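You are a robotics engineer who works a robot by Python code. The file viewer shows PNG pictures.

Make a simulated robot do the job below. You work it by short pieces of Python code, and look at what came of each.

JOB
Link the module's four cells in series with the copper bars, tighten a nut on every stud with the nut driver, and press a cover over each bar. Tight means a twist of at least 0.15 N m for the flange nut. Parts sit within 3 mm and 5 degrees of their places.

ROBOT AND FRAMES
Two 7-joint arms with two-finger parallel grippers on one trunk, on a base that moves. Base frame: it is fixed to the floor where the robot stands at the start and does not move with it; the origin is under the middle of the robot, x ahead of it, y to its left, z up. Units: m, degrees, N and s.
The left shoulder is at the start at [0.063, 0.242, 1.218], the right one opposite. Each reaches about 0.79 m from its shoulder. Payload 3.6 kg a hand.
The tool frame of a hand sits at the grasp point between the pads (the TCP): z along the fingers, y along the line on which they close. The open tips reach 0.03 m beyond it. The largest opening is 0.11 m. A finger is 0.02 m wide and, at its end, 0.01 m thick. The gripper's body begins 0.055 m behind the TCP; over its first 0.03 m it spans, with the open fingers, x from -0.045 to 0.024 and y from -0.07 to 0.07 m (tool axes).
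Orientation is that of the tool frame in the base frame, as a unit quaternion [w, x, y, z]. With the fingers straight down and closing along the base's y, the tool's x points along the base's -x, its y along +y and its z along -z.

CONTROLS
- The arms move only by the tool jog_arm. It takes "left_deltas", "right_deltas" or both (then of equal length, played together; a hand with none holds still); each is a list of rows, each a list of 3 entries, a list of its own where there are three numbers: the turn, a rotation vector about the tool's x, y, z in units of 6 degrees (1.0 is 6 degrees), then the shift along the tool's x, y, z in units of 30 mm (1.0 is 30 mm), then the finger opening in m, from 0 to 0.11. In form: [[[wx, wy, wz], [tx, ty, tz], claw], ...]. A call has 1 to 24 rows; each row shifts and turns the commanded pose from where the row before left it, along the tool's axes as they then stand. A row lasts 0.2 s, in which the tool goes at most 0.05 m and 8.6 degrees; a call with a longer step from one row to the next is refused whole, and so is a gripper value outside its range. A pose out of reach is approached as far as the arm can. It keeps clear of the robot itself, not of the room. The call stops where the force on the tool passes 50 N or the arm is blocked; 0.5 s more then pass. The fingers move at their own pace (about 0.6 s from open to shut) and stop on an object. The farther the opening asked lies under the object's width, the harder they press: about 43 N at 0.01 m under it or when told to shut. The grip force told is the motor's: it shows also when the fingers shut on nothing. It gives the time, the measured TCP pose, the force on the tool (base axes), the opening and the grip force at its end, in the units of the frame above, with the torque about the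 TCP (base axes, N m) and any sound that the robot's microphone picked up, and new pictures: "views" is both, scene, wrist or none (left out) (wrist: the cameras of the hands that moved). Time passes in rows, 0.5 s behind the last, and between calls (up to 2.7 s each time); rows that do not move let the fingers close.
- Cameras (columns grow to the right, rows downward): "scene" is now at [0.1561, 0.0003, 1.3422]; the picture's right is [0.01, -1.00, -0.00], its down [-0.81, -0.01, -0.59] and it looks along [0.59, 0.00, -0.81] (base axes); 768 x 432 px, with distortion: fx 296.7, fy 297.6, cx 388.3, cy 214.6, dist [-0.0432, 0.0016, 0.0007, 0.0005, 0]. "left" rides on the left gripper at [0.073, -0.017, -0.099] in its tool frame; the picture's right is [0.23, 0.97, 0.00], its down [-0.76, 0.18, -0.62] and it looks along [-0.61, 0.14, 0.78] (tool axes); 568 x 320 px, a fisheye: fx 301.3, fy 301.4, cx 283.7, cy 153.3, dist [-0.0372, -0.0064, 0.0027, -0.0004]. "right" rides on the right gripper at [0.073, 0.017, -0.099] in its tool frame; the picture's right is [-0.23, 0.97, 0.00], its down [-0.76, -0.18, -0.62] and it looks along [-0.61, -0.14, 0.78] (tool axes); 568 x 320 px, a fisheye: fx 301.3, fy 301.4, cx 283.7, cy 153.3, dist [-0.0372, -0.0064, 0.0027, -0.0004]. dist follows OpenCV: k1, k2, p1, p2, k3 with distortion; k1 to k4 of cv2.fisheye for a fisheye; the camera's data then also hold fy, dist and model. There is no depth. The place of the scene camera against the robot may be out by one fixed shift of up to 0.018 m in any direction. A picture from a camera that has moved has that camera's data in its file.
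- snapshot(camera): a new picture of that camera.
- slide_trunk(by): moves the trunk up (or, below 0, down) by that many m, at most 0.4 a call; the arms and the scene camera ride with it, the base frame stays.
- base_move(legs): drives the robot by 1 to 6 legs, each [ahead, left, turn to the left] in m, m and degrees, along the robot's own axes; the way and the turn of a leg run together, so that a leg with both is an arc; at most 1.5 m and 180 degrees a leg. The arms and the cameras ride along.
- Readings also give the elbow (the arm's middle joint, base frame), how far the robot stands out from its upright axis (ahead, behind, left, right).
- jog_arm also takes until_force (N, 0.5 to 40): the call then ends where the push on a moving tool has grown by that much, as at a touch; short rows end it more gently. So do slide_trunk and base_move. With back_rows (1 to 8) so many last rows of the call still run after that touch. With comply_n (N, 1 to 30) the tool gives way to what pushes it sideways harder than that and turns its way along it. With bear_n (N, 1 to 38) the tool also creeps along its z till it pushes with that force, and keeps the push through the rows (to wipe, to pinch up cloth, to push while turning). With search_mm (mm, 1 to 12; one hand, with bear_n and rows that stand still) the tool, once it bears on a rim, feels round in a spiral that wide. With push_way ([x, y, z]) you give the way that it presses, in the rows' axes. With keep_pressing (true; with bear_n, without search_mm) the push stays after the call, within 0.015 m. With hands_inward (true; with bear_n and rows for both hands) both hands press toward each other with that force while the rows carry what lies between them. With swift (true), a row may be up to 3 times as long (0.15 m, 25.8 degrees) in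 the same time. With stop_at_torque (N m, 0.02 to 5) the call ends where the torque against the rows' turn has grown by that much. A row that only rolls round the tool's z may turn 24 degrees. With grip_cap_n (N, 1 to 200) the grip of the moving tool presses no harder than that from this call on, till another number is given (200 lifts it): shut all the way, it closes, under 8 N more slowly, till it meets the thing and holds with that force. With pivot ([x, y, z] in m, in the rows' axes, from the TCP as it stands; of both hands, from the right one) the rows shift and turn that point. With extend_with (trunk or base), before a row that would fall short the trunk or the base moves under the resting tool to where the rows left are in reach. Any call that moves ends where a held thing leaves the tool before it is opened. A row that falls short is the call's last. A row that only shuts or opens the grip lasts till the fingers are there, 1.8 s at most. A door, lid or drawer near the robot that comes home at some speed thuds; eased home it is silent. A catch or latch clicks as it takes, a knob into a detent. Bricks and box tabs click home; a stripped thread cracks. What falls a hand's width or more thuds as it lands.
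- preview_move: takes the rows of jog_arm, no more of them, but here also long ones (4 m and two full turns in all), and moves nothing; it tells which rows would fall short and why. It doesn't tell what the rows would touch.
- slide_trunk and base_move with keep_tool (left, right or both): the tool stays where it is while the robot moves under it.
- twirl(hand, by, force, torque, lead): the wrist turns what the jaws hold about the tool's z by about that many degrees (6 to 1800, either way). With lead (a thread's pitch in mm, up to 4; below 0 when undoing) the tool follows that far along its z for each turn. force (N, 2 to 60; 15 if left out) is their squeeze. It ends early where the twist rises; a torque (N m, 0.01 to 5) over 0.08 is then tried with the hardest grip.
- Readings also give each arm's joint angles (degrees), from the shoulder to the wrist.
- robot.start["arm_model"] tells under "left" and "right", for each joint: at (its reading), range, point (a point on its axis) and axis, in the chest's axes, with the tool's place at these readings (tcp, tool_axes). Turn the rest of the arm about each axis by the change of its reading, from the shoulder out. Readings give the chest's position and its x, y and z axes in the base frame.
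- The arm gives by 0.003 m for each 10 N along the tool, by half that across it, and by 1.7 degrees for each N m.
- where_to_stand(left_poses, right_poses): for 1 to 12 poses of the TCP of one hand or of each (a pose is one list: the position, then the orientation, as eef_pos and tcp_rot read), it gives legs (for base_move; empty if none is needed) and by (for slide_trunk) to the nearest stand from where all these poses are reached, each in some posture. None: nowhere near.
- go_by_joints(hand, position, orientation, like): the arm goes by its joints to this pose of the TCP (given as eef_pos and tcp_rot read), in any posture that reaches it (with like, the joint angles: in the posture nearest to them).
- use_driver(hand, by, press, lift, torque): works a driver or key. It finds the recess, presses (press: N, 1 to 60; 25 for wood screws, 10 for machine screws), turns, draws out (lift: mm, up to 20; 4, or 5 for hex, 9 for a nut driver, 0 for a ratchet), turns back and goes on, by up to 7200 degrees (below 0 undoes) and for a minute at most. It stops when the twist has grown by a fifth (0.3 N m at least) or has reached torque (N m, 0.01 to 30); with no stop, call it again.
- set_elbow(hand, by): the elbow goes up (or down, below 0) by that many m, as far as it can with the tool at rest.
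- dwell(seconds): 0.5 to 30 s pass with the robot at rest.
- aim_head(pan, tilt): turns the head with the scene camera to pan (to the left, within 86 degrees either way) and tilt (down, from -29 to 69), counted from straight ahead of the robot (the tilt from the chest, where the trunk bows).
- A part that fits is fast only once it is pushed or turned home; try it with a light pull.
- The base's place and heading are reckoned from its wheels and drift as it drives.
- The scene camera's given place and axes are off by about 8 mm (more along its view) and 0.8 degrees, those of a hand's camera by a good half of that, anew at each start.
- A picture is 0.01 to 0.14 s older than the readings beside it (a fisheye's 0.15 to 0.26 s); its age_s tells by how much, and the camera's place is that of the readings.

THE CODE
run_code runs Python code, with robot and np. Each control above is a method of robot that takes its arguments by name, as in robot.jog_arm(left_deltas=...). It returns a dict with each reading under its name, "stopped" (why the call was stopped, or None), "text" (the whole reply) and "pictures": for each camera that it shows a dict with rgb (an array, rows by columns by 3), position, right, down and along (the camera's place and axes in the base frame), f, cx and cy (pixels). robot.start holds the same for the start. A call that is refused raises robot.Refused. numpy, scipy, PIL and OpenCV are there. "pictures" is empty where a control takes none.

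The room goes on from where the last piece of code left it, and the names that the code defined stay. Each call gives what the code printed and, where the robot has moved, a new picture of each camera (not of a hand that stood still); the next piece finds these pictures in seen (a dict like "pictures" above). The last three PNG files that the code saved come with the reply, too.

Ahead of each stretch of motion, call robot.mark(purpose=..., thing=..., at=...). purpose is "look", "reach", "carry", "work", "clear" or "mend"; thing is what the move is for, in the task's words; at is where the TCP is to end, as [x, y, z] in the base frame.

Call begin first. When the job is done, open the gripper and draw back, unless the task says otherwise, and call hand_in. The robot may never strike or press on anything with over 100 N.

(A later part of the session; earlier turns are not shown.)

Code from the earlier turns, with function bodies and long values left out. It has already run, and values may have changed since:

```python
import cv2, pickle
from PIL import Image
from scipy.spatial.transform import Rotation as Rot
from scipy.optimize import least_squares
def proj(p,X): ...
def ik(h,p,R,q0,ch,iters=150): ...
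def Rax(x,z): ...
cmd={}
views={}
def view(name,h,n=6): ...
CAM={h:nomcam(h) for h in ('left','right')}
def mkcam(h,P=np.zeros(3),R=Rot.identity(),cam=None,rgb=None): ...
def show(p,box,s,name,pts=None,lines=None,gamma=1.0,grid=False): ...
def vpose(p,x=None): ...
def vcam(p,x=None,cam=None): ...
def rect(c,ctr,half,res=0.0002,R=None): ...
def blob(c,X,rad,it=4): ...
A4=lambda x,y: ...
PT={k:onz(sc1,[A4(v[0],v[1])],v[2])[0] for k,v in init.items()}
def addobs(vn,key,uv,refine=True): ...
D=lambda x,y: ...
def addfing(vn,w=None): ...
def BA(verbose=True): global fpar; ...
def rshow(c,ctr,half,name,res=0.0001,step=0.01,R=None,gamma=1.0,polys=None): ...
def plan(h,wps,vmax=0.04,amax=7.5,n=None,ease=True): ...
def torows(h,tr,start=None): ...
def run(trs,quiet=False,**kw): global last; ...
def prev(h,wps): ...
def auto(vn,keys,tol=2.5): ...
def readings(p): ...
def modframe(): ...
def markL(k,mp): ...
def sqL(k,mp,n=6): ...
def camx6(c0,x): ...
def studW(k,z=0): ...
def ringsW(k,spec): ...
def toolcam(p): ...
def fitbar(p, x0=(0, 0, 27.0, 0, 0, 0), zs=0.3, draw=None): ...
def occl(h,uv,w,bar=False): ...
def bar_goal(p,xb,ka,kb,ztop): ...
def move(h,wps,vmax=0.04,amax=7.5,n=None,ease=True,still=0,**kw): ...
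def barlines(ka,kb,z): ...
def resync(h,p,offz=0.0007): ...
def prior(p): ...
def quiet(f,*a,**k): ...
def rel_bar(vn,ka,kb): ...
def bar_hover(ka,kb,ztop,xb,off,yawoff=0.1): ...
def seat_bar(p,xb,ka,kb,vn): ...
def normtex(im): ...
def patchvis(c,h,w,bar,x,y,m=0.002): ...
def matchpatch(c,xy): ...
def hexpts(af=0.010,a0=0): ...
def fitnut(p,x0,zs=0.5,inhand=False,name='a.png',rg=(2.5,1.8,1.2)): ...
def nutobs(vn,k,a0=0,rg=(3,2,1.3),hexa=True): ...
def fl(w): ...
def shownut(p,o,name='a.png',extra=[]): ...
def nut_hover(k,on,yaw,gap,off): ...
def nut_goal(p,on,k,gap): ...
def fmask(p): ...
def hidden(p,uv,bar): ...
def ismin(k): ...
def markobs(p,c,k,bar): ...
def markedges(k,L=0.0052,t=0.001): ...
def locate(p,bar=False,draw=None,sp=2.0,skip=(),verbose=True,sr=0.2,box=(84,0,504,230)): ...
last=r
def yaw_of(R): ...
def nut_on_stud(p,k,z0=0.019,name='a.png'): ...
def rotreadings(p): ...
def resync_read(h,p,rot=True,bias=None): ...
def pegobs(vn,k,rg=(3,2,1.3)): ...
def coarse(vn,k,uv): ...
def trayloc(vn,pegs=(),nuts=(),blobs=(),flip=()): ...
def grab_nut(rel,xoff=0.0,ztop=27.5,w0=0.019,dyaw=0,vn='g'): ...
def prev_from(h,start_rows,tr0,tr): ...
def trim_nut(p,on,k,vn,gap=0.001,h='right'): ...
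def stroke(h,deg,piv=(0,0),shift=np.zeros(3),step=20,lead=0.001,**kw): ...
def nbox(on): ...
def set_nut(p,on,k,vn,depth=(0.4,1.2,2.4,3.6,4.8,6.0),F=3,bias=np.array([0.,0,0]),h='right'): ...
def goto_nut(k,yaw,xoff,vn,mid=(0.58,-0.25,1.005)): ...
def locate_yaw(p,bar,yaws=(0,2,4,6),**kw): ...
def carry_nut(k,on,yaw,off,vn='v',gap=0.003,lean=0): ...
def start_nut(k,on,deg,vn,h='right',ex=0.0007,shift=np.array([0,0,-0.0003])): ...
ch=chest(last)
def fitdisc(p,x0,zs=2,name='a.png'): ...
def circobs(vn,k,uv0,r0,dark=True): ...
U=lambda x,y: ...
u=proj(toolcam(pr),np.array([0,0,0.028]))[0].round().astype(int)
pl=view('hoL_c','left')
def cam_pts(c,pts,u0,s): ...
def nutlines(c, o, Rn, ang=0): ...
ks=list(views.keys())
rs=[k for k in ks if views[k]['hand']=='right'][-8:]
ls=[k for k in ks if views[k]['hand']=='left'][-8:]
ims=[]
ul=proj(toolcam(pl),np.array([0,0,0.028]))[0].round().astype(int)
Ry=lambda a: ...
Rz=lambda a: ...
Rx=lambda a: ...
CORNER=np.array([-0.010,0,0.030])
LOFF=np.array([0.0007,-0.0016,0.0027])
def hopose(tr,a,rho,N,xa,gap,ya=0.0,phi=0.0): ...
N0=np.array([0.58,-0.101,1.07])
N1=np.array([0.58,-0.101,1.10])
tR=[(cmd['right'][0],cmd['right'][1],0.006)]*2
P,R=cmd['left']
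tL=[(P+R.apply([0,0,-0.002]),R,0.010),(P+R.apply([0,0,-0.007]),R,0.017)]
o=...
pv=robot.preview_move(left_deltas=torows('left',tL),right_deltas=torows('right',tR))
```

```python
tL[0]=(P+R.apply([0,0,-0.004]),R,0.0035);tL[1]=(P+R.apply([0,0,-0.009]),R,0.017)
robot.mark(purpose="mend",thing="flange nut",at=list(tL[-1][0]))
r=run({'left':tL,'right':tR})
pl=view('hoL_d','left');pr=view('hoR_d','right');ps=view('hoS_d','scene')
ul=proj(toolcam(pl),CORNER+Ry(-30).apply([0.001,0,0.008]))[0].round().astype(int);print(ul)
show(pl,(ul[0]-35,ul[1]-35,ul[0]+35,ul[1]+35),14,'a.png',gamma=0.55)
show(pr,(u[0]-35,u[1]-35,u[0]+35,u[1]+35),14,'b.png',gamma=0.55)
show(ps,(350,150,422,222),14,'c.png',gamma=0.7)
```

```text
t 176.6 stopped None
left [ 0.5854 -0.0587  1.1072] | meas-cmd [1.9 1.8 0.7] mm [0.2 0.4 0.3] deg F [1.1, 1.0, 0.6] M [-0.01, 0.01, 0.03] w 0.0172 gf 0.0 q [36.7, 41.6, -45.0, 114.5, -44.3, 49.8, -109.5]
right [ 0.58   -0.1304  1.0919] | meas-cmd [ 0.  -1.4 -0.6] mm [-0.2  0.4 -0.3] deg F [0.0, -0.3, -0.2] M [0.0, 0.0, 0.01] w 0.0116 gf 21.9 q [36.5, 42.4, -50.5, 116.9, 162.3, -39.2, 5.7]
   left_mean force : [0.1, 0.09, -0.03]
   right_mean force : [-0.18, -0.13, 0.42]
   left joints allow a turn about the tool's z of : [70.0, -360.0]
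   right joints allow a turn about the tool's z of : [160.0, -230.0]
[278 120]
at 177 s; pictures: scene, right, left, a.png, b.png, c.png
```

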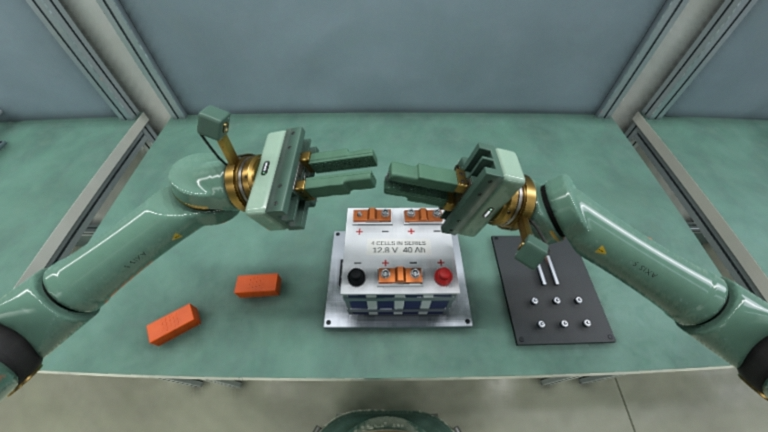

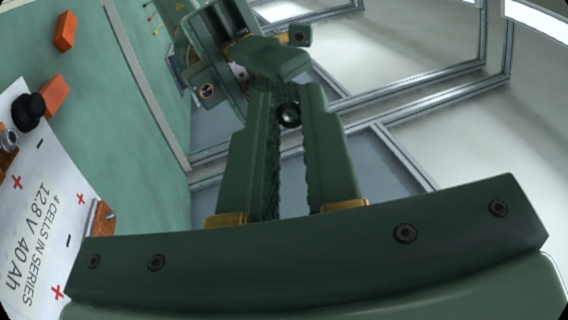

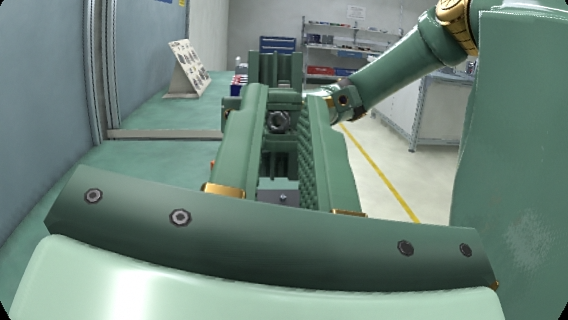

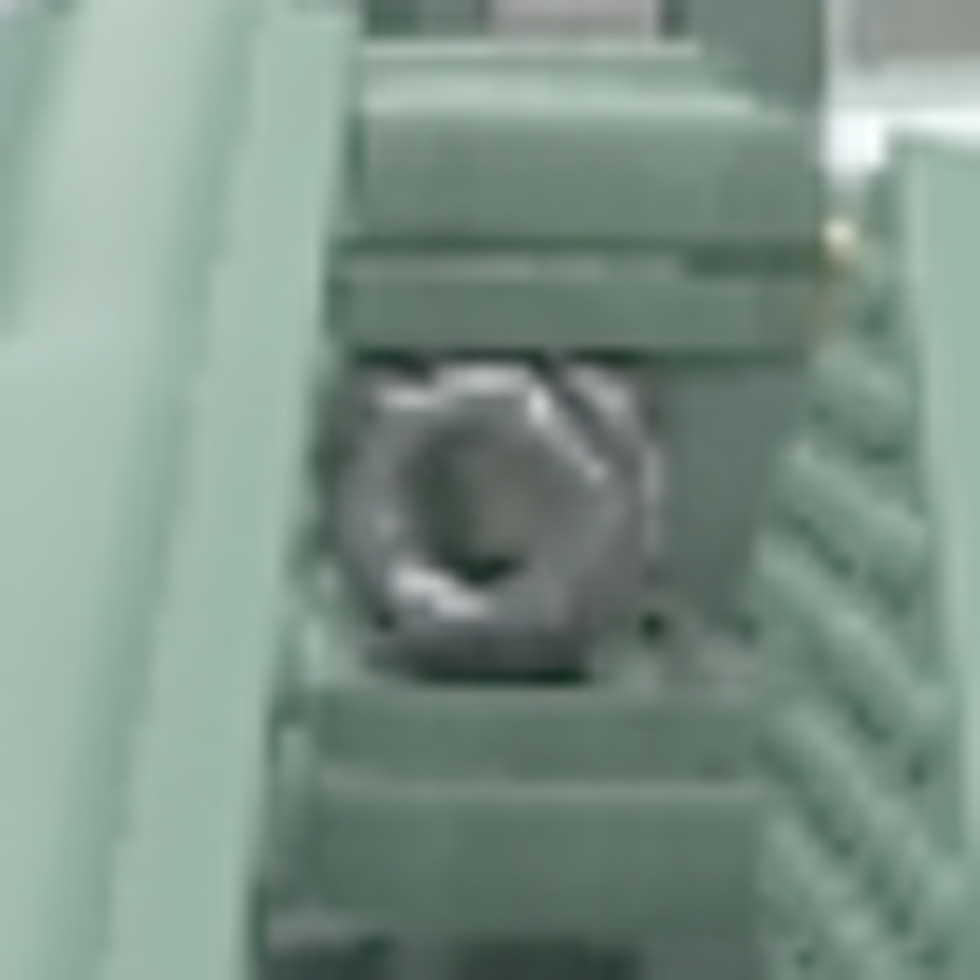

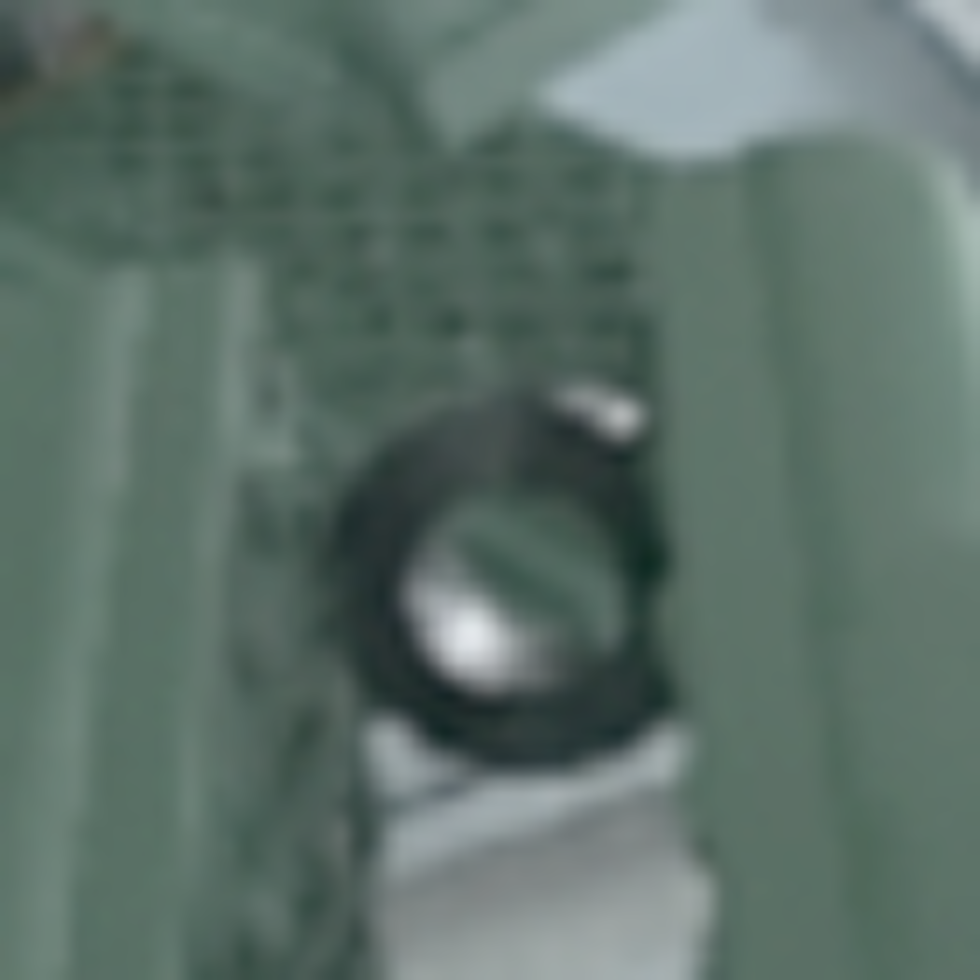

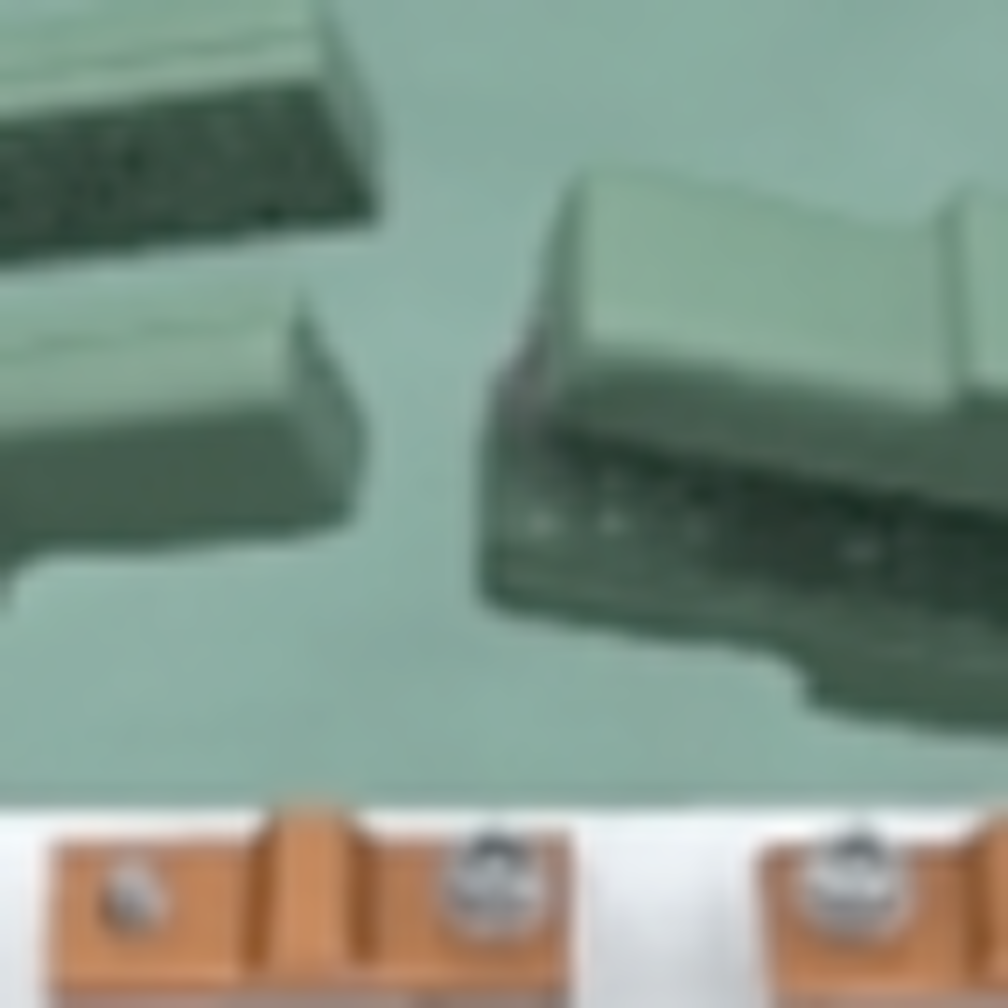

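```python
print(PT)
cR=toolcam(pr)
def px(x,y,uc): return np.array([(x+.5)/14-.5+uc[0]-35,(y+.5)/14-.5+uc[1]-35])
def relcmd():
    (PR,RR),(PL,RL)=cmd['right'],cmd['left']
    return RR.inv().apply(PL-LOFF-PR),RR.inv()*RL
tp0,Rp0=relcmd()
def unpack(x):
    t=tp0+x[:3]*1e-3;R_=Rot.from_rotvec(np.radians(x[3:6]))*Rp0
    o=x[6:9]*1e-3;Rn=Rot.from_rotvec(np.radians([x[9],x[10],0]))
    return t,R_,o,Rn,x[11]
def C3(o,Rn,r,z,n=33): return o+Rn.apply(np.array([[r*np.cos(t),r*np.sin(t),z] for t in np.linspace(0,2*np.pi,n)]))
def drawho(x,pl,pr,wR=0.0116,wL=0.017,name='a.png'):
    t,R_,o,Rn,ang=unpack(x);cL=mkcam('left',t,R_,rgb=pl['rgb']);cR=toolcam(pr)
    pad=lambda w,s:np.array([[-0.0106,s*w/2,0.02],[-0.0106,s*w/2,0.0308],[0.0094,s*w/2,0.0308],[0.0094,s*w/2,0.02]])
    G=[C3(o,Rn,0.00675,0),C3(o,Rn,0.003,0),C3(o,Rn,0.003,0.006),o+Rn.apply(hexpts(0.010,ang)+[0,0,0.006])]+[pad(wR,s) for s in (1,-1)]+[t+R_.apply(pad(wL,s)) for s in (1,-1)]
    ims=[]
    for c,uc in ((cL,ul),(cR,u)):
        box=(uc[0]-28,uc[1]-30,uc[0]+28,uc[1]+26)
        ims.append(np.hstack([show(c,box,12,None,gamma=0.55),show(c,box,12,None,None,[proj(c,g) for g in G],gamma=0.55)]))
    Image.fromarray(np.vstack(ims)).save(name)
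    print('lensR in L',proj(cL,CAM['right'][0]),'lensL in R',proj(cR,cL['position']))
x=np.r_[np.zeros(6),-1.5,0,25,-5,-14,0]
drawho(x,pl,pr)
show(pl,(325,80,365,120),14,'b.png',gamma=0.55);show(pr,(280,15,320,55),14,'c.png',gamma=0.55)
```

```text
{'b1L': array([ 0.6165, -0.3778,  0.8412]), 'b1R': array([ 0.6168, -0.4195,  0.8412]), 'b2L': array([ 0.5762, -0.376 ,  0.8408]), 'b2R': array([ 0.565 , -0.4166,  0.8411]), 'b3F': array([ 0.5945, -0.456 ,  0.8326]), 'b3N': array([ 0.5527, -0.4553,  0.8326]), 'tFL': array([ 0.6688, -0.3212,  0.829 ]), 'tFR': array([ 0.6703, -0.4752,  0.8286]), 'tNL': array([ 0.4748, -0.3228,  0.8281]), 'tNR': array([ 0.4756, -0.4763,  0.8276]), 'pFL': array([ 0.676 , -0.0025,  0.8326]), 'pFR': array([ 0.6775, -0.2356,  0.8328]), 'pNL': array([ 0.502 , -0.0037,  0.8332]), 'pNR': array([ 0.5041, -0.2372,  0.8329]), 'mF1': array([ 0.6171, -0.0568,  0.9346]), 'mF2': array([ 0.6174, -0.0985,  0.9348]), 'mF3': array([ 0.6178, -0.1404,  0.9347]), 'mF4': array([ 0.6183, -0.1821,  0.9346]), 'mN1': array([ 0.5611, -0.0571,  0.9347]), 'mN2': array([ 0.5616, -0.0989,  0.9348]), 'mN3': array([ 0.562 , -0.1408,  0.9347]), 'mN4': array([ 0.5624, -0.1827,  0.9345]), 'n1': array([ 0.537 , -0.3993,  0.8439]), 'n2': array([ 0.4968, -0.4392,  0.8425]), 'n3': array([ 0.5328, -0.3455,  0.834 ]), 'n4': array([ 0.4931, -0.3474,  0.8338]), 'n5': array([ 0.6519, -0.3697,  0.8346]), 'n6': array([ 0.4795, -0.3828,  0.8335]), 'g00': array([ 0.5366, -0.3592,  0.8372]), 'g01': array([ 0.5368, -0.3992,  0.8371]), 'g02': array([ 0.5372, -0.4393,  0.8377]), 'g10': array([ 0.4967, -0.3595,  0.837 ]), 'g11': array([ 0.497 , -0.3994,  0.8369]), 'g12': array([ 0.4972, -0.4392,  0.8367])}
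lensR in L [[338.9854 101.9897]] lensL in R [[297.049   35.1466]]
at 177 s; pictures: a.png, b.png, c.png
```

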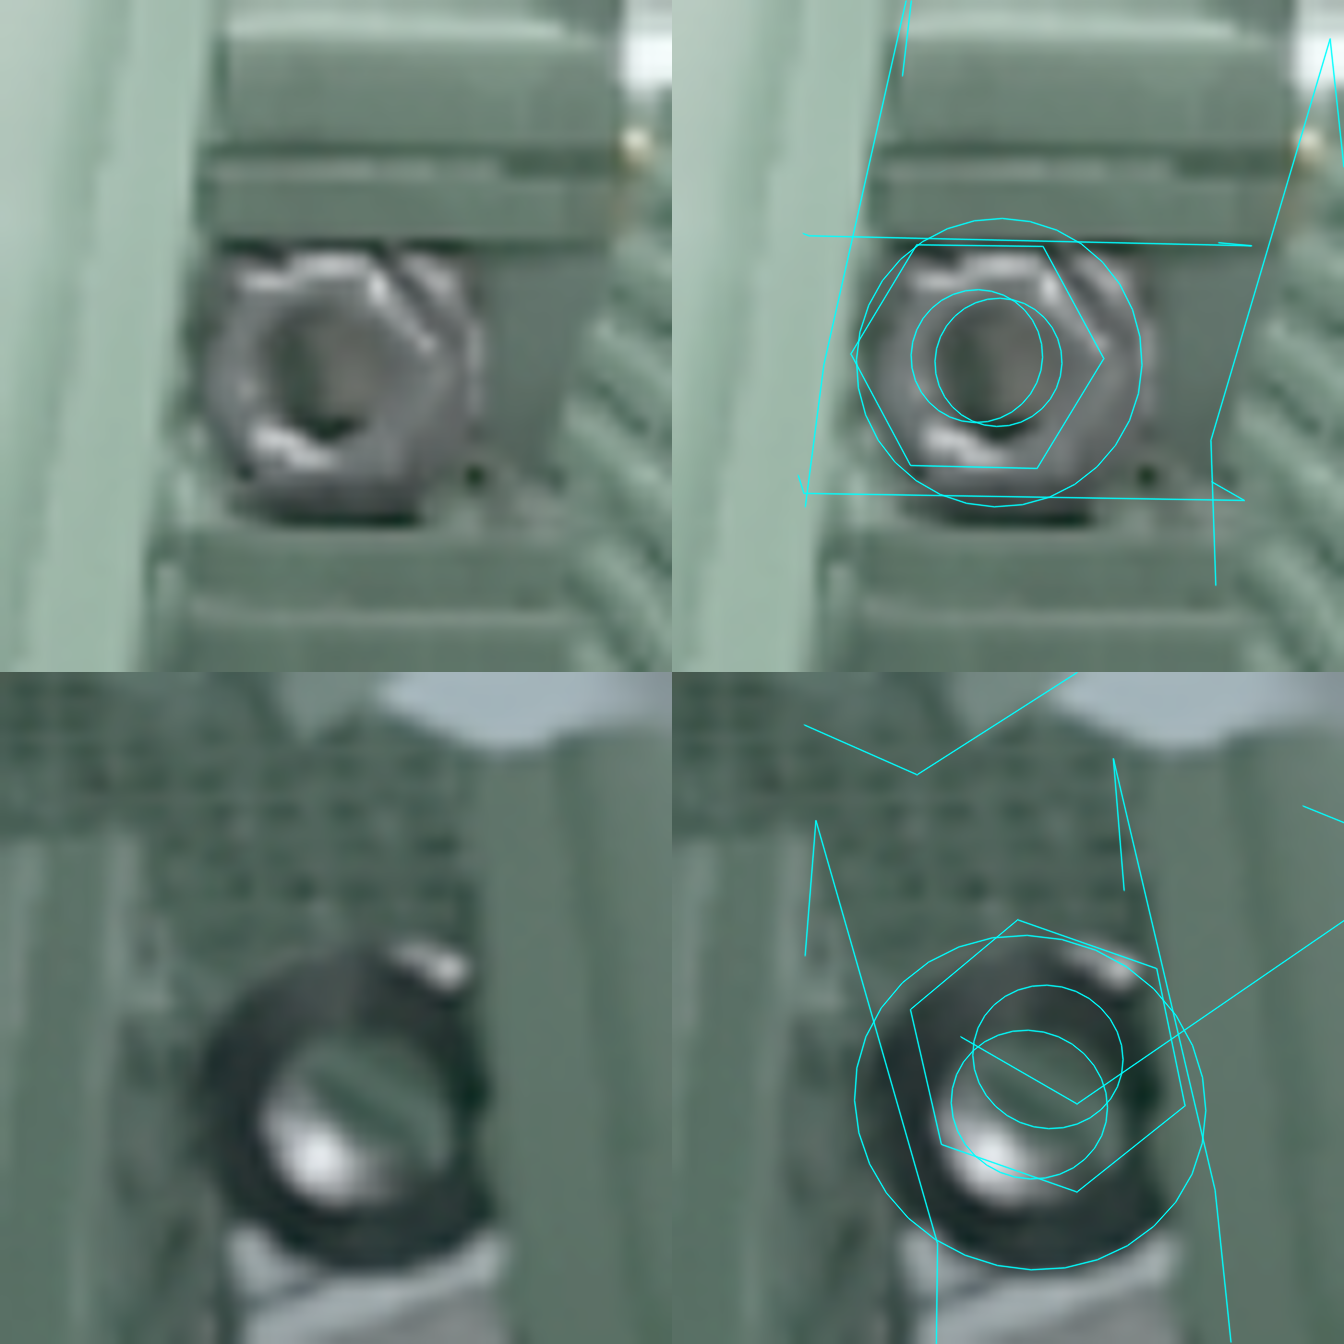

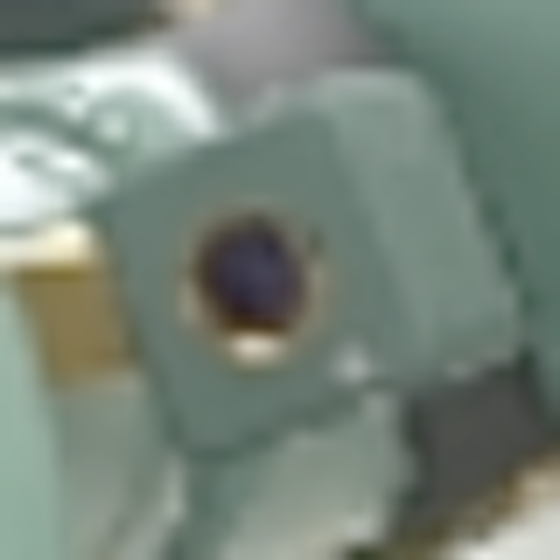

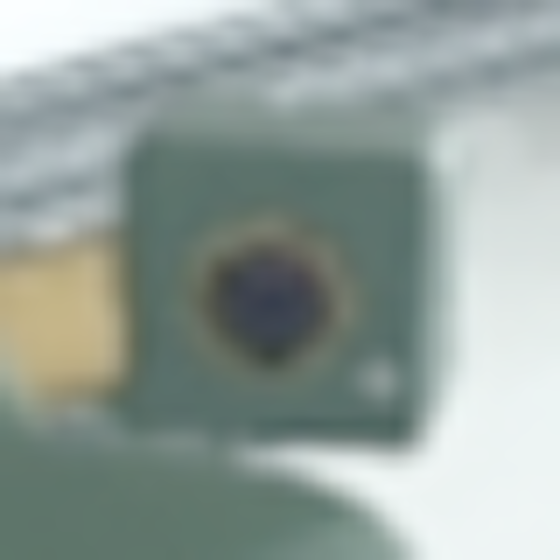

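```python
def dist_poly(q,L):
    a=L[:-1];b=L[1:];d=b-a;tt=np.clip(((q-a)*d).sum(1)/(d*d).sum(1),0,1);e=q-(a+tt[:,None]*d);k=np.argmin((e*e).sum(1))
    n=np.array([d[k,1],-d[k,0]])/np.linalg.norm(d[k]);return e[k]@n
def px12(x,y,uc,row): return np.array([(x+.5)/12-.5+uc[0]-28,(y-672*row+.5)/12-.5+uc[1]-30])
def reso(x):
    t,R_,o,Rn,ang=unpack(x);cL=mkcam('left',t,R_);e=[]
    gv=x[12]*1e-3;rf=x[13]*1e-3;rh=x[14]*1e-3;tz=x[15]*1e-3
    pad=lambda w,s:np.array([[-0.0106,s*(w+gv)/2,0.02],[-0.0106,s*(w+gv)/2,tz],[0.0094,s*(w+gv)/2,tz],[0.0094,s*(w+gv)/2,0.02]])
    for s,pts in ((1,[(400,351),(750,356)]),(-1,[(400,683),(580,687)])):
        e+=[dist_poly(px(*q,ul),proj(cL,pad(0.0116,s)[1:3]))/0.4 for q in pts]
    e+=list((proj(cL,pad(0.0116,1)[2])[0]-px(815,358,ul))/0.8)
    e+=[dist_poly(px(*q,ul),proj(cL,C3(o,Rn,rf,0.0006)))/0.4 for q in [(662,495),(333,510),(628,615),(350,585),(640,410)]]
    e+=[dist_poly(px(*q,ul),proj(cL,C3(o,Rn,0.003,0.006)))/0.6 for q in [(402,495),(480,424),(480,586),(425,440),(430,562)]]
    e+=[dist_poly(px(*q,u),proj(cR,C3(o,Rn,rf,0)))/0.4 for q in [(335,560),(400,440),(520,396),(530,768),(425,735),(640,738)]]
    e+=[dist_poly(px(*q,u),proj(cR,C3(o,Rn,rh,0)))/0.4 for q in [(404,595),(500,493),(505,693),(625,600),(440,520),(440,668),(600,672)]]
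    e+=[dist_poly(px(*q,u),proj(cR,C3(o,Rn,0.003,0.006)))/1.2 for q in [(452,545),(490,600),(550,632)]]
    # left near pad corner as the right camera sees it
    cands=[proj(cR,t+R_.apply(pad(0.017,s)[1]))[0] for s in (1,-1)];q=px(452,152,u)
    e+=list((min(cands,key=lambda v:np.linalg.norm(v-q))-q)/1.2)
    e+=list((proj(cR,pad(0.0116,-1)[2])[0]-px(250,268,u))/1.2)+list((proj(cR,pad(0.0116,1)[2])[0]-px(645,170,u))/1.2)
    return np.r_[e,x[:3]/1.5,x[3:6]/0.4,x[7]/0.4,(x[8]-25.5)/1.5,x[11]/1,x[12]/1,(x[13]-6.75)/0.3,(x[14]-3.3)/0.5,(x[15]-30.8)/0.4]
s=least_squares(reso,np.r_[x[:12],0.5,6.75,3.4,30.8],loss='soft_l1');xh=s.x
print(xh.round(2));print(np.sqrt(np.diag(np.linalg.inv(s.jac.T@s.jac))).round(2));print(s.fun.round(1))
xh[11]=11;drawho(xh,pl,pr)
```

```text
[ -1.72   0.77   0.41  -0.01   0.1   -0.    -2.44   0.    25.46  -5.68 -12.02   0.     1.38   6.56   3.68  30.72]
[0.52 0.31 1.47 0.39 0.41 0.38 0.4  0.16 0.68 2.65 2.43 1.   0.24 0.1  0.12 0.38]
[-0.3  0.3  0.1 -0.1  0.2  0.1 -0.4 -0.3 -0.7 -0.4 -1.9 -0.2 -0.3 -0.6 -0.9  0.  -1.7 -0.4  1.2 -1.  -1.6 -0.5  1.2 -1.   0.1 -1.1 -0.6  1.3  0.7
  0.4  0.4  1.3 -2.6  3.3 -0.3 -1.2 -0.7 -0.2 -1.1  0.5  0.3 -0.   0.2 -0.   0.  -0.   0.   1.4 -0.6  0.8 -0.2]
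lensR in L [[340.8143 102.8333]] lensL in R [[298.1618  36.2652]]
at 177 s; pictures: a.png
```

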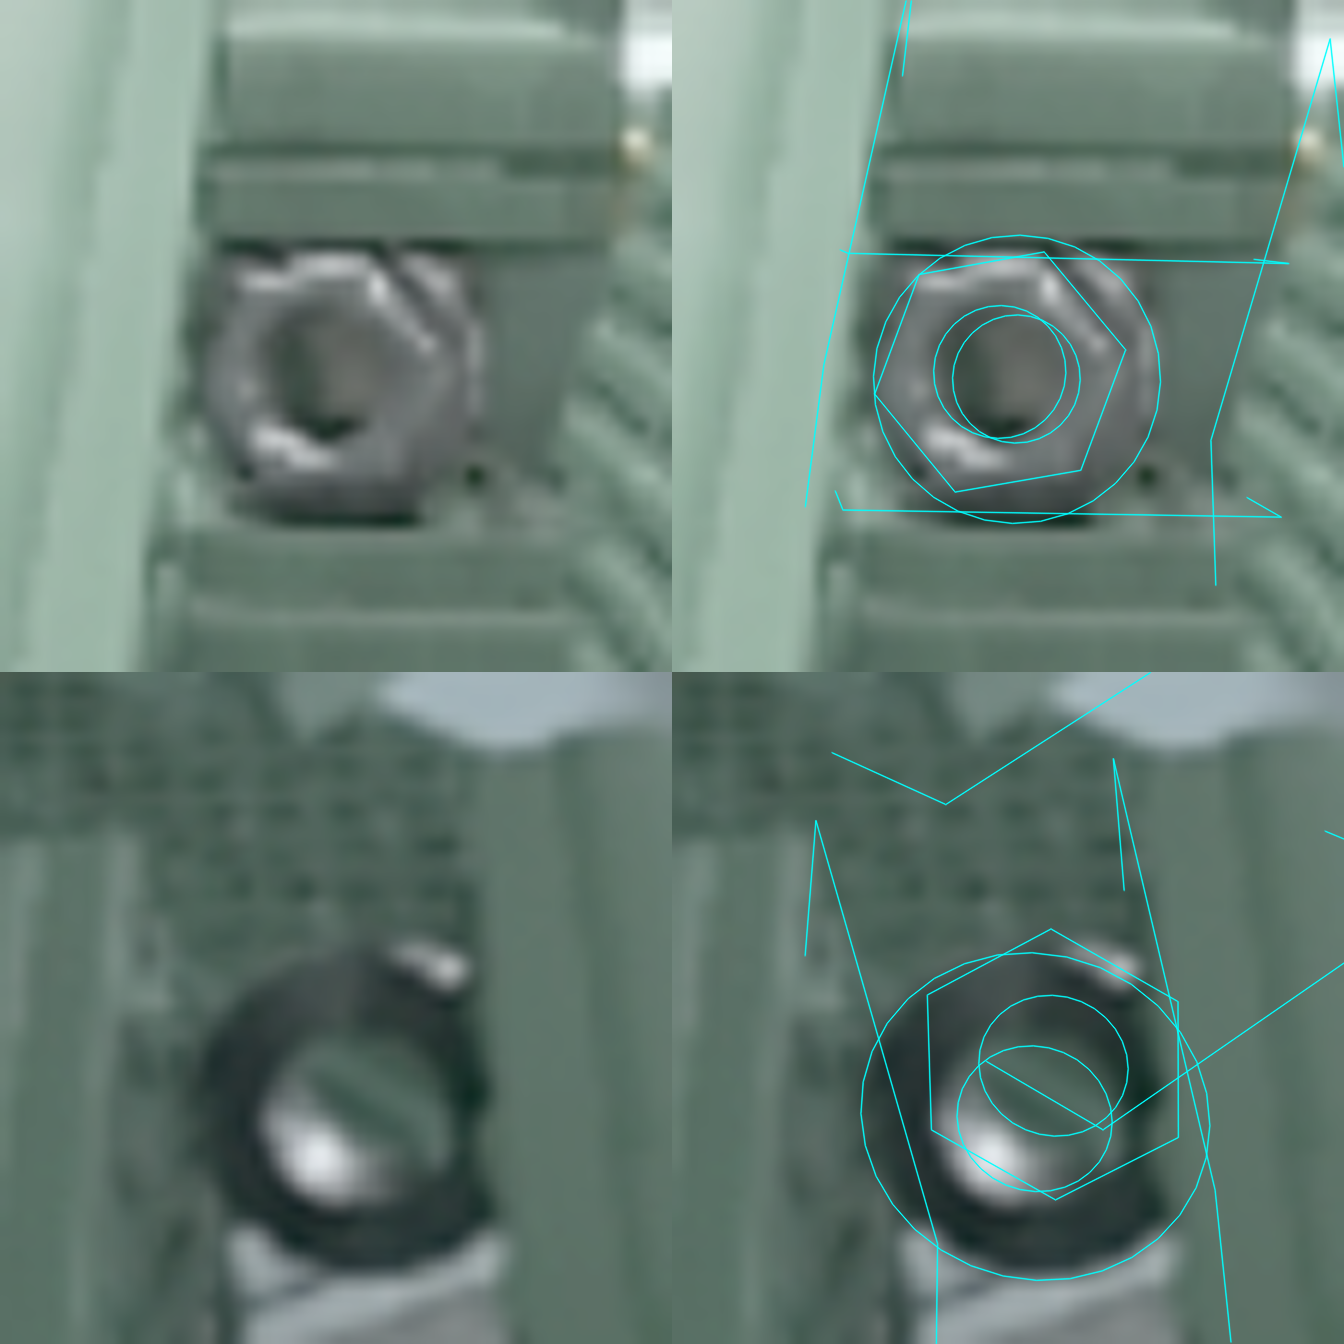

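```python
t_,R_,o_,Rn_,_=unpack(xh);htop=o_+Rn_.apply([0,0,0.006]);print('hex top',htop*1e3)
CC=np.array([-0.0106,0,0.0307])
def relpose(a,rho,phi,xa,dep,ya=0):
    ax=Ry(-phi).apply([0,0,1]);Ra=Rax([0,1,0],-ax)*Rz(rho);RL=Ra*Ry(a)
    mid=o_+Rn_.apply([0,0,0.004])
    return mid+Ra.apply([xa,ya,dep-0.002])-RL.apply(CC),RL,Ra
def clearance(t,RL,ws=(0.0093,0.012,0.015)):
    m=1
    zz=np.linspace(0.018,0.0307,27);xx=np.linspace(-0.0106,0.0094,41)
    prof=np.vstack([np.c_[np.full(27,-0.0106),zz],np.c_[xx,np.full(41,0.0307)]])
    for w in ws:
        for s_ in (1,-1):
            for yy in np.linspace(w/2,w/2+0.0095,12):
                Q=t+RL.apply(np.c_[prof[:,0],np.full(len(prof),s_*yy),prof[:,1]])
                d=np.c_[np.abs(Q[:,0]+0.0006)-0.010,0.0058-np.abs(Q[:,1]),Q[:,2]-0.0307]
                sd=np.linalg.norm(np.maximum(d,0),axis=1)+np.minimum(d.max(1),0);m=min(m,sd.min())
    return m*1e3
print('now: rel rot check',(relpose(30,10,0,0,0)[1]*R_.inv()).as_rotvec(degrees=True).round(2))
for a in (30,36,42):
  for rho in (10,14):
    for phi in (0,6,12):
        best=max((clearance(*relpose(a,rho,phi,xa*1e-3,0.0037)[:2]),xa) for xa in np.arange(-3,2.1,0.5))
        print(a,rho,phi,np.round(best,2))
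```

```text
hex top [-3.6886  0.5903 31.2948]
now: rel rot check [ 0.01 -0.1   0.  ]
30 10 0 [ 0.2 -1.5]
30 10 6 [ 0.13 -2.5 ]
30 10 12 [-0.19 -3.  ]
30 14 0 [-0.09 -1.5 ]
30 14 6 [-0.22 -2.5 ]
30 14 12 [-0.27 -3.  ]
36 10 0 [ 0.52 -1.  ]
36 10 6 [ 0.52 -2.  ]
36 10 12 [ 0.51 -3.  ]
36 14 0 [-0.04 -1.  ]
36 14 6 [ 0.03 -1.5 ]
36 14 12 [ 0.08 -2.5 ]
42 10 0 [ 0.51 -0.5 ]
42 10 6 [ 0.63 -1.5 ]
42 10 12 [ 0.73 -2.  ]
42 14 0 [0.14 0.  ]
42 14 6 [ 0.23 -1.  ]
42 14 12 [ 0.42 -2.  ]
at 177 s; pictures: none, as the robot has not moved
```

```python
def leftcmd(t,RL):
    PR,RR=cmd['right'];return PR+RR.apply(t-xh[:3]*1e-3)+LOFF,RR*RL
T=[]
a0=leftcmd(*relpose(33,10.5,3,-0.0015,-0.005)[:2]);T.append((a0[0],a0[1],0.016))
for dep in (-0.002,0.0008,0.0025,0.0037,0.0037,0.0037):
    a0=leftcmd(*relpose(36,11,6,-0.0015,dep)[:2]);T.append((a0[0],a0[1],0.016))
print([((q[0]-cmd['left'][0])*1e3).round(1).tolist() for q in T])
T=[(q[0],q[1],0.017) for q in T]
robot.mark(purpose="mend",thing="flange nut",at=list(T[-1][0]))
r=run({'left':T},until_force=3)
pl=view('hoL_e','left');pr=view('hoR_e','right');ps=view('hoS_e','scene')
tp0,Rp0=relcmd();drawho(xh,pl,pr)
show(ps,(350,150,422,222),14,'c.png',gamma=0.7)
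```

```text
[[2.5, -2.6, -3.1], [4.5, -5.8, -5.6], [4.2, -8.5, -6.3], [4.1, -10.2, -6.8], [3.9, -11.3, -7.1], [3.9, -11.3, -7.1], [3.9, -11.3, -7.1]]
t 178.2 stopped None
left [ 0.5881 -0.071   1.0988] | meas-cmd [ 0.7  0.8 -0.6] mm [0.1 0.4 0.2] deg F [0.8, 0.1, 0.4] M [0.01, 0.0, 0.02] w 0.0172 gf 0.0 q [37.1, 34.8, -45.7, 105.8, -43.3, 61.9, -117.4]
   left_mean force : [0.08, -0.36, -0.06]
   right_mean force : [-0.45, -0.44, -0.06]
   left joints allow a turn about the tool's z of : [60.0, -360.0]
lensR in L [[325.7533 113.9385]] lensL in R [[286.2844  61.8976]]
at 178 s; pictures: scene, left, a.png, c.png
```

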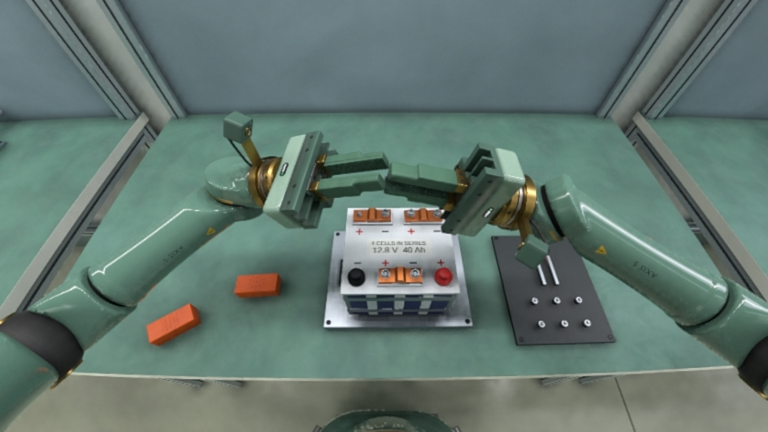

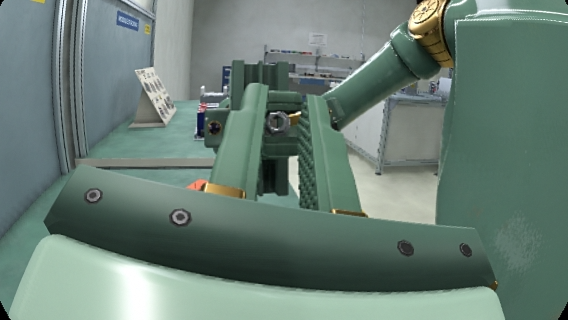

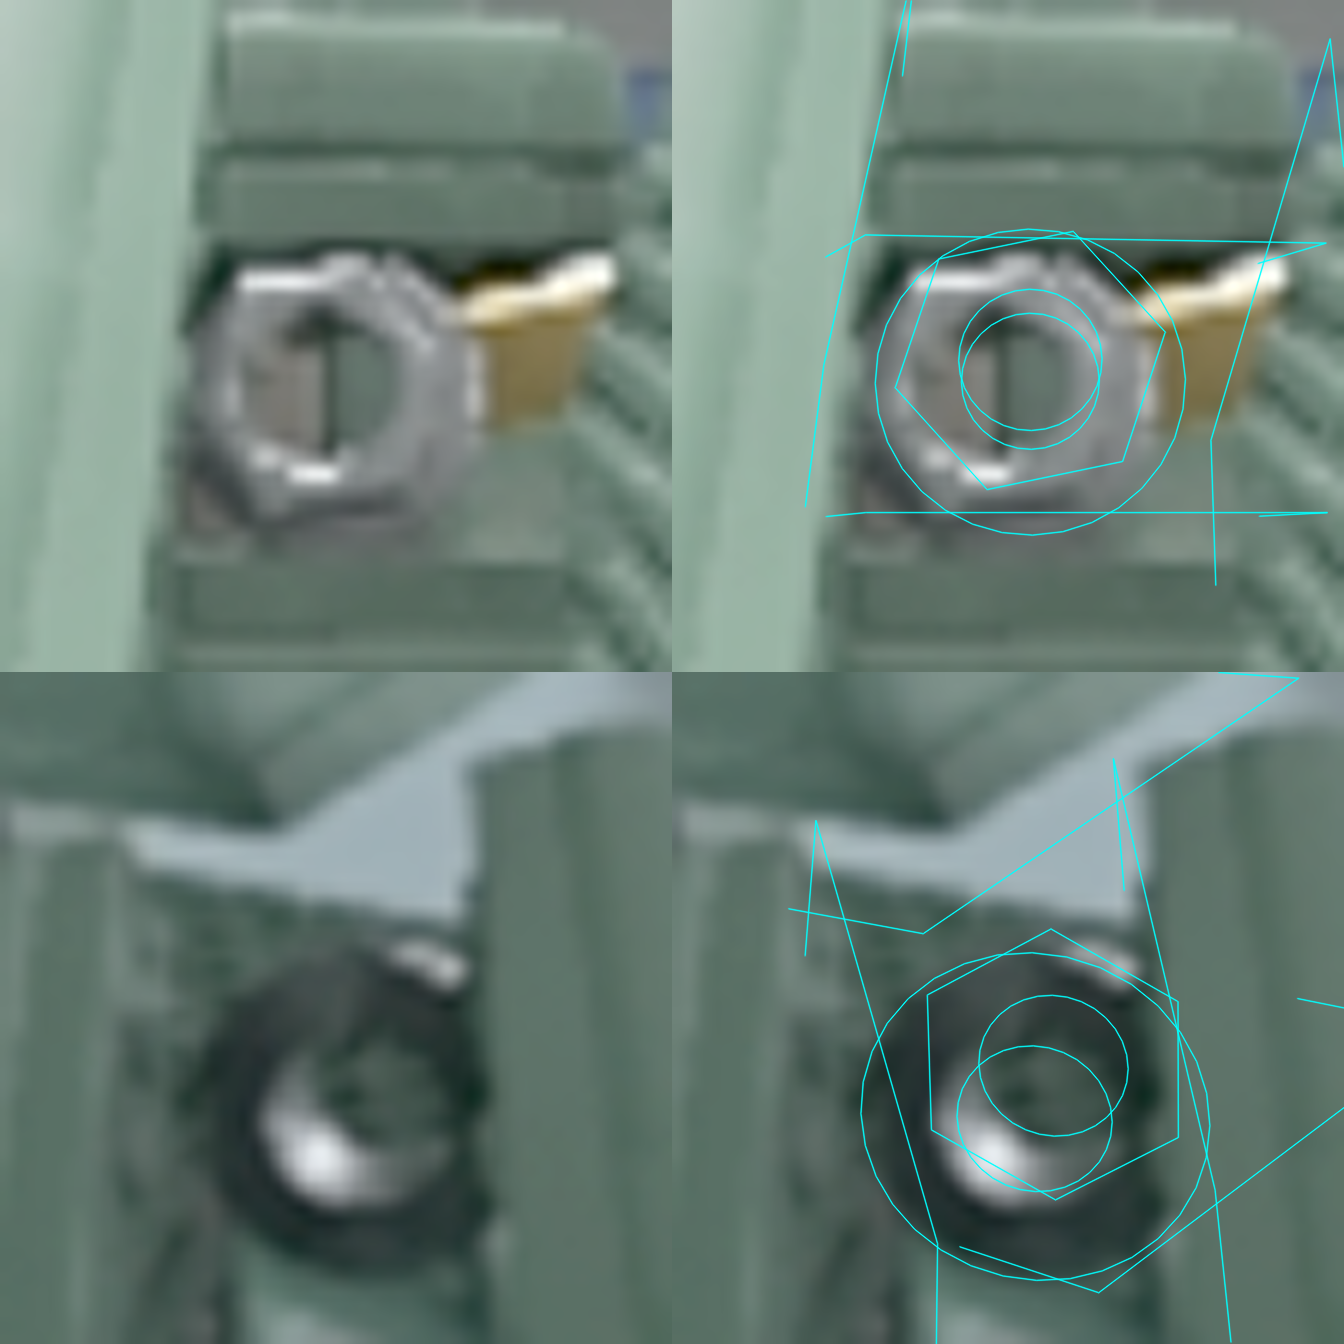

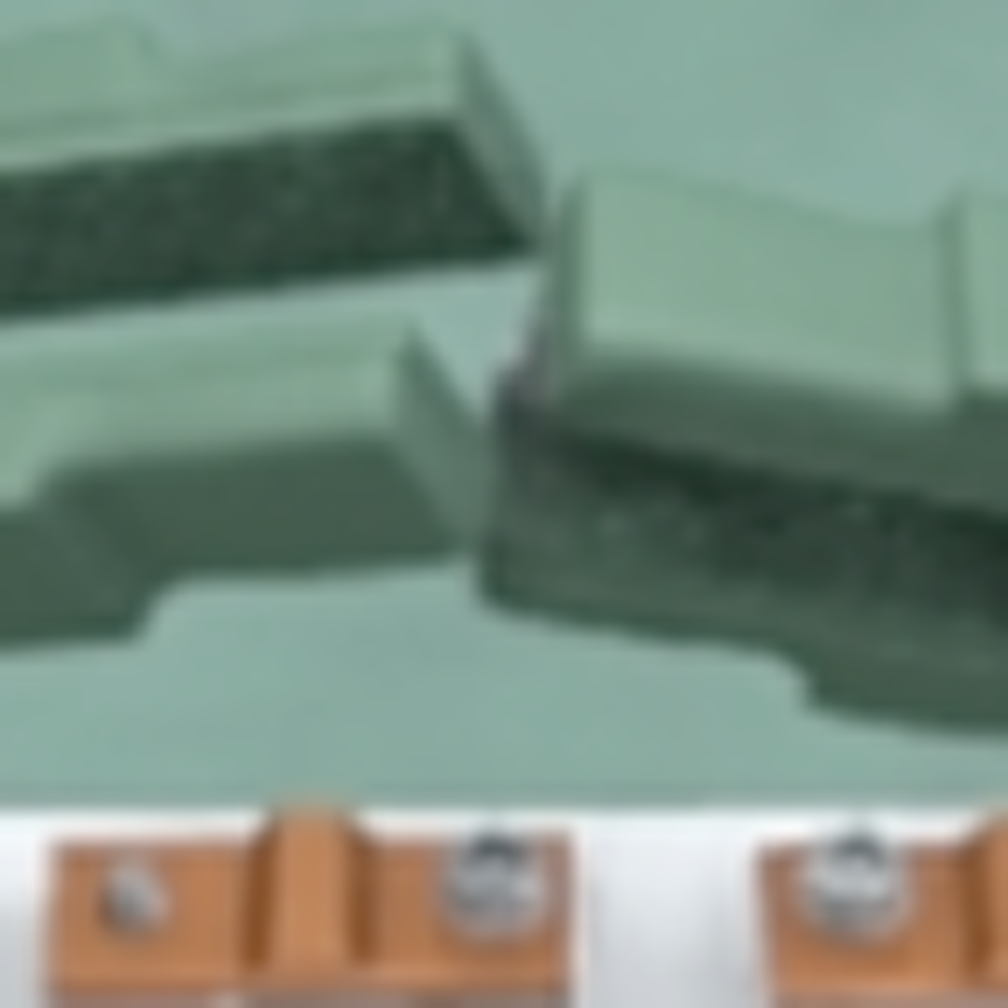

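```python
def pxs(x,y): return np.array([(x+.5)/14-.5+350,(y+.5)/14-.5+150])
PRc,RRc=cmd['right']
def W(X): return PRc+RRc.apply(X)
def padc(w,s,gv=0.0014,tz=0.0307): return np.array([[-0.0106,s*(w+gv)/2,0.0],[-0.0106,s*(w+gv)/2,tz],[0.0094,s*(w+gv)/2,tz],[0.0094,s*(w+gv)/2,0.0]])
def rese(x):
    t,R_,o,Rn,ang=unpack(x);cL=mkcam('left',t,R_);e=[];rf=x[13]*1e-3
    L=lambda X:t+R_.apply(X)
    for s,pts in ((1,[(260,240),(560,244)]),(-1,[(230,566),(540,564)])):
        e+=[dist_poly(px12(*q,ul,0),proj(cL,padc(0.0116,s)[1:3]))/0.4 for q in pts]
    e+=list((proj(cL,padc(0.0116,1)[2])[0]-px12(618,246,ul,0))/0.8)
    e+=[dist_poly(px12(*q,ul,0),proj(cL,C3(o,Rn,rf,0.0006)))/0.4 for q in [(487,400),(188,390),(445,505),(450,300),(212,305),(340,555)]]
    e+=[dist_poly(px12(*q,ul,0),proj(cL,C3(o,Rn,0.0033,0.006)))/0.6 for q in [(238,385),(320,302),(320,463),(398,385)]]
    e+=[dist_poly(px(*q,u),proj(cR,C3(o,Rn,rf,0)))/0.4 for q in [(335,560),(400,440),(520,396),(530,768),(425,735),(640,738)]]
    e+=[dist_poly(px(*q,u),proj(cR,C3(o,Rn,x[14]*1e-3,0)))/0.4 for q in [(404,595),(500,493),(505,693),(625,600),(440,520),(440,668),(600,672)]]
    e+=[dist_poly(px(*q,u),proj(cR,C3(o,Rn,0.003,0.006)))/1.2 for q in [(452,545),(490,600),(550,632)]]
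    e+=list((proj(cR,L(padc(0.017,1)[1]))[0]-px12(285,836,u,1))/0.7)
    e+=[dist_poly(px12(*q,u,1),proj(cR,L(padc(0.017,1)[1:3])))/0.5 for q in [(470,715)]]
    e+=[dist_poly(px12(*q,u,1),proj(cR,L(padc(0.017,-1)[2:4])))/0.7 for q in [(160,868),(450,914)]]
    S=lambda X:proj(ps,W(X))[0]+x[15:17]
    e+=list((S(L(padc(0.017,-1)[2]))-pxs(447,120))/0.6)+list((S(L(padc(0.017,-1)[1]))-pxs(538,250))/0.6)+list((S(L(padc(0.017,1)[2]))-pxs(410,318))/0.6)
    e+=list((S(padc(0.0116,1)[2])-pxs(550,425))/0.6)+list((S(padc(0.0116,-1)[2])-pxs(492,560))/0.8)
    return np.r_[e,x[:3]/3,x[3:6]/0.4,x[7]/0.4,(x[8]-25.5)/1.5,x[11]/1,x[12]/1,(x[13]-6.75)/0.3,(x[14]-3.3)/0.5]
s=least_squares(rese,np.r_[xh[:15],0,0],loss='soft_l1');xe=s.x
print(xe.round(2));print(np.sqrt(np.diag(np.linalg.inv(s.jac.T@s.jac))).round(2));print(s.fun.round(1))
xe[11]=11;drawho(xe,pl,pr,0.013,0.0184)
t_,R_,o_,Rn_,_=unpack(xe);print('corner',(t_+R_.apply(CC))*1e3,'hextop',(o_+Rn_.apply([0,0,0.006]))*1e3)
Ls=[proj(ps,W(g))+xe[15:17] for g in [padc(0.0116,1),padc(0.0116,-1),t_+R_.apply(padc(0.017,1)),t_+R_.apply(padc(0.017,-1))]]
show(ps,(350,150,422,222),14,'c.png',None,Ls,gamma=0.7)
```

```text
[ -0.87   1.83   3.51  -0.07   0.43  -0.14  -2.2    0.07  25.16  -5.89 -15.22   0.    -0.     6.56   3.65  -0.24  -1.85]
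[0.41 0.31 0.69 0.38 0.45 0.42 0.43 0.16 0.76 2.97 2.4  1.   1.   0.1  0.12 0.56 0.41]
[ 2.1  2.1 -2.5 -2.4 -0.   0.9 -1.4  0.4 -1.  -2.1 -2.1 -1.  -1.2 -1.1 -0.2  0.3 -1.6 -0.9  0.2 -1.5 -1.9 -0.8  1.5 -1.5  0.1 -1.1 -0.7  1.5  0.8
  0.5  0.1  0.7 -2.5  2.9  0.9  0.1 -0.9 -0.2 -0.1  0.5  2.6 -0.4 -0.2 -0.5  0.   1.  -2.4 -0.3  0.6  1.2 -0.2  1.1 -0.4  0.2 -0.2  0.  -0.  -0.6
  0.7]
lensR in L [[324.7809 114.8681]] lensL in R [[287.1511  59.0215]]
corner [-2.7412 -0.0684 30.6792] hextop [-3.7757  0.6806 30.9139]
at 178 s; pictures: a.png, c.png
```

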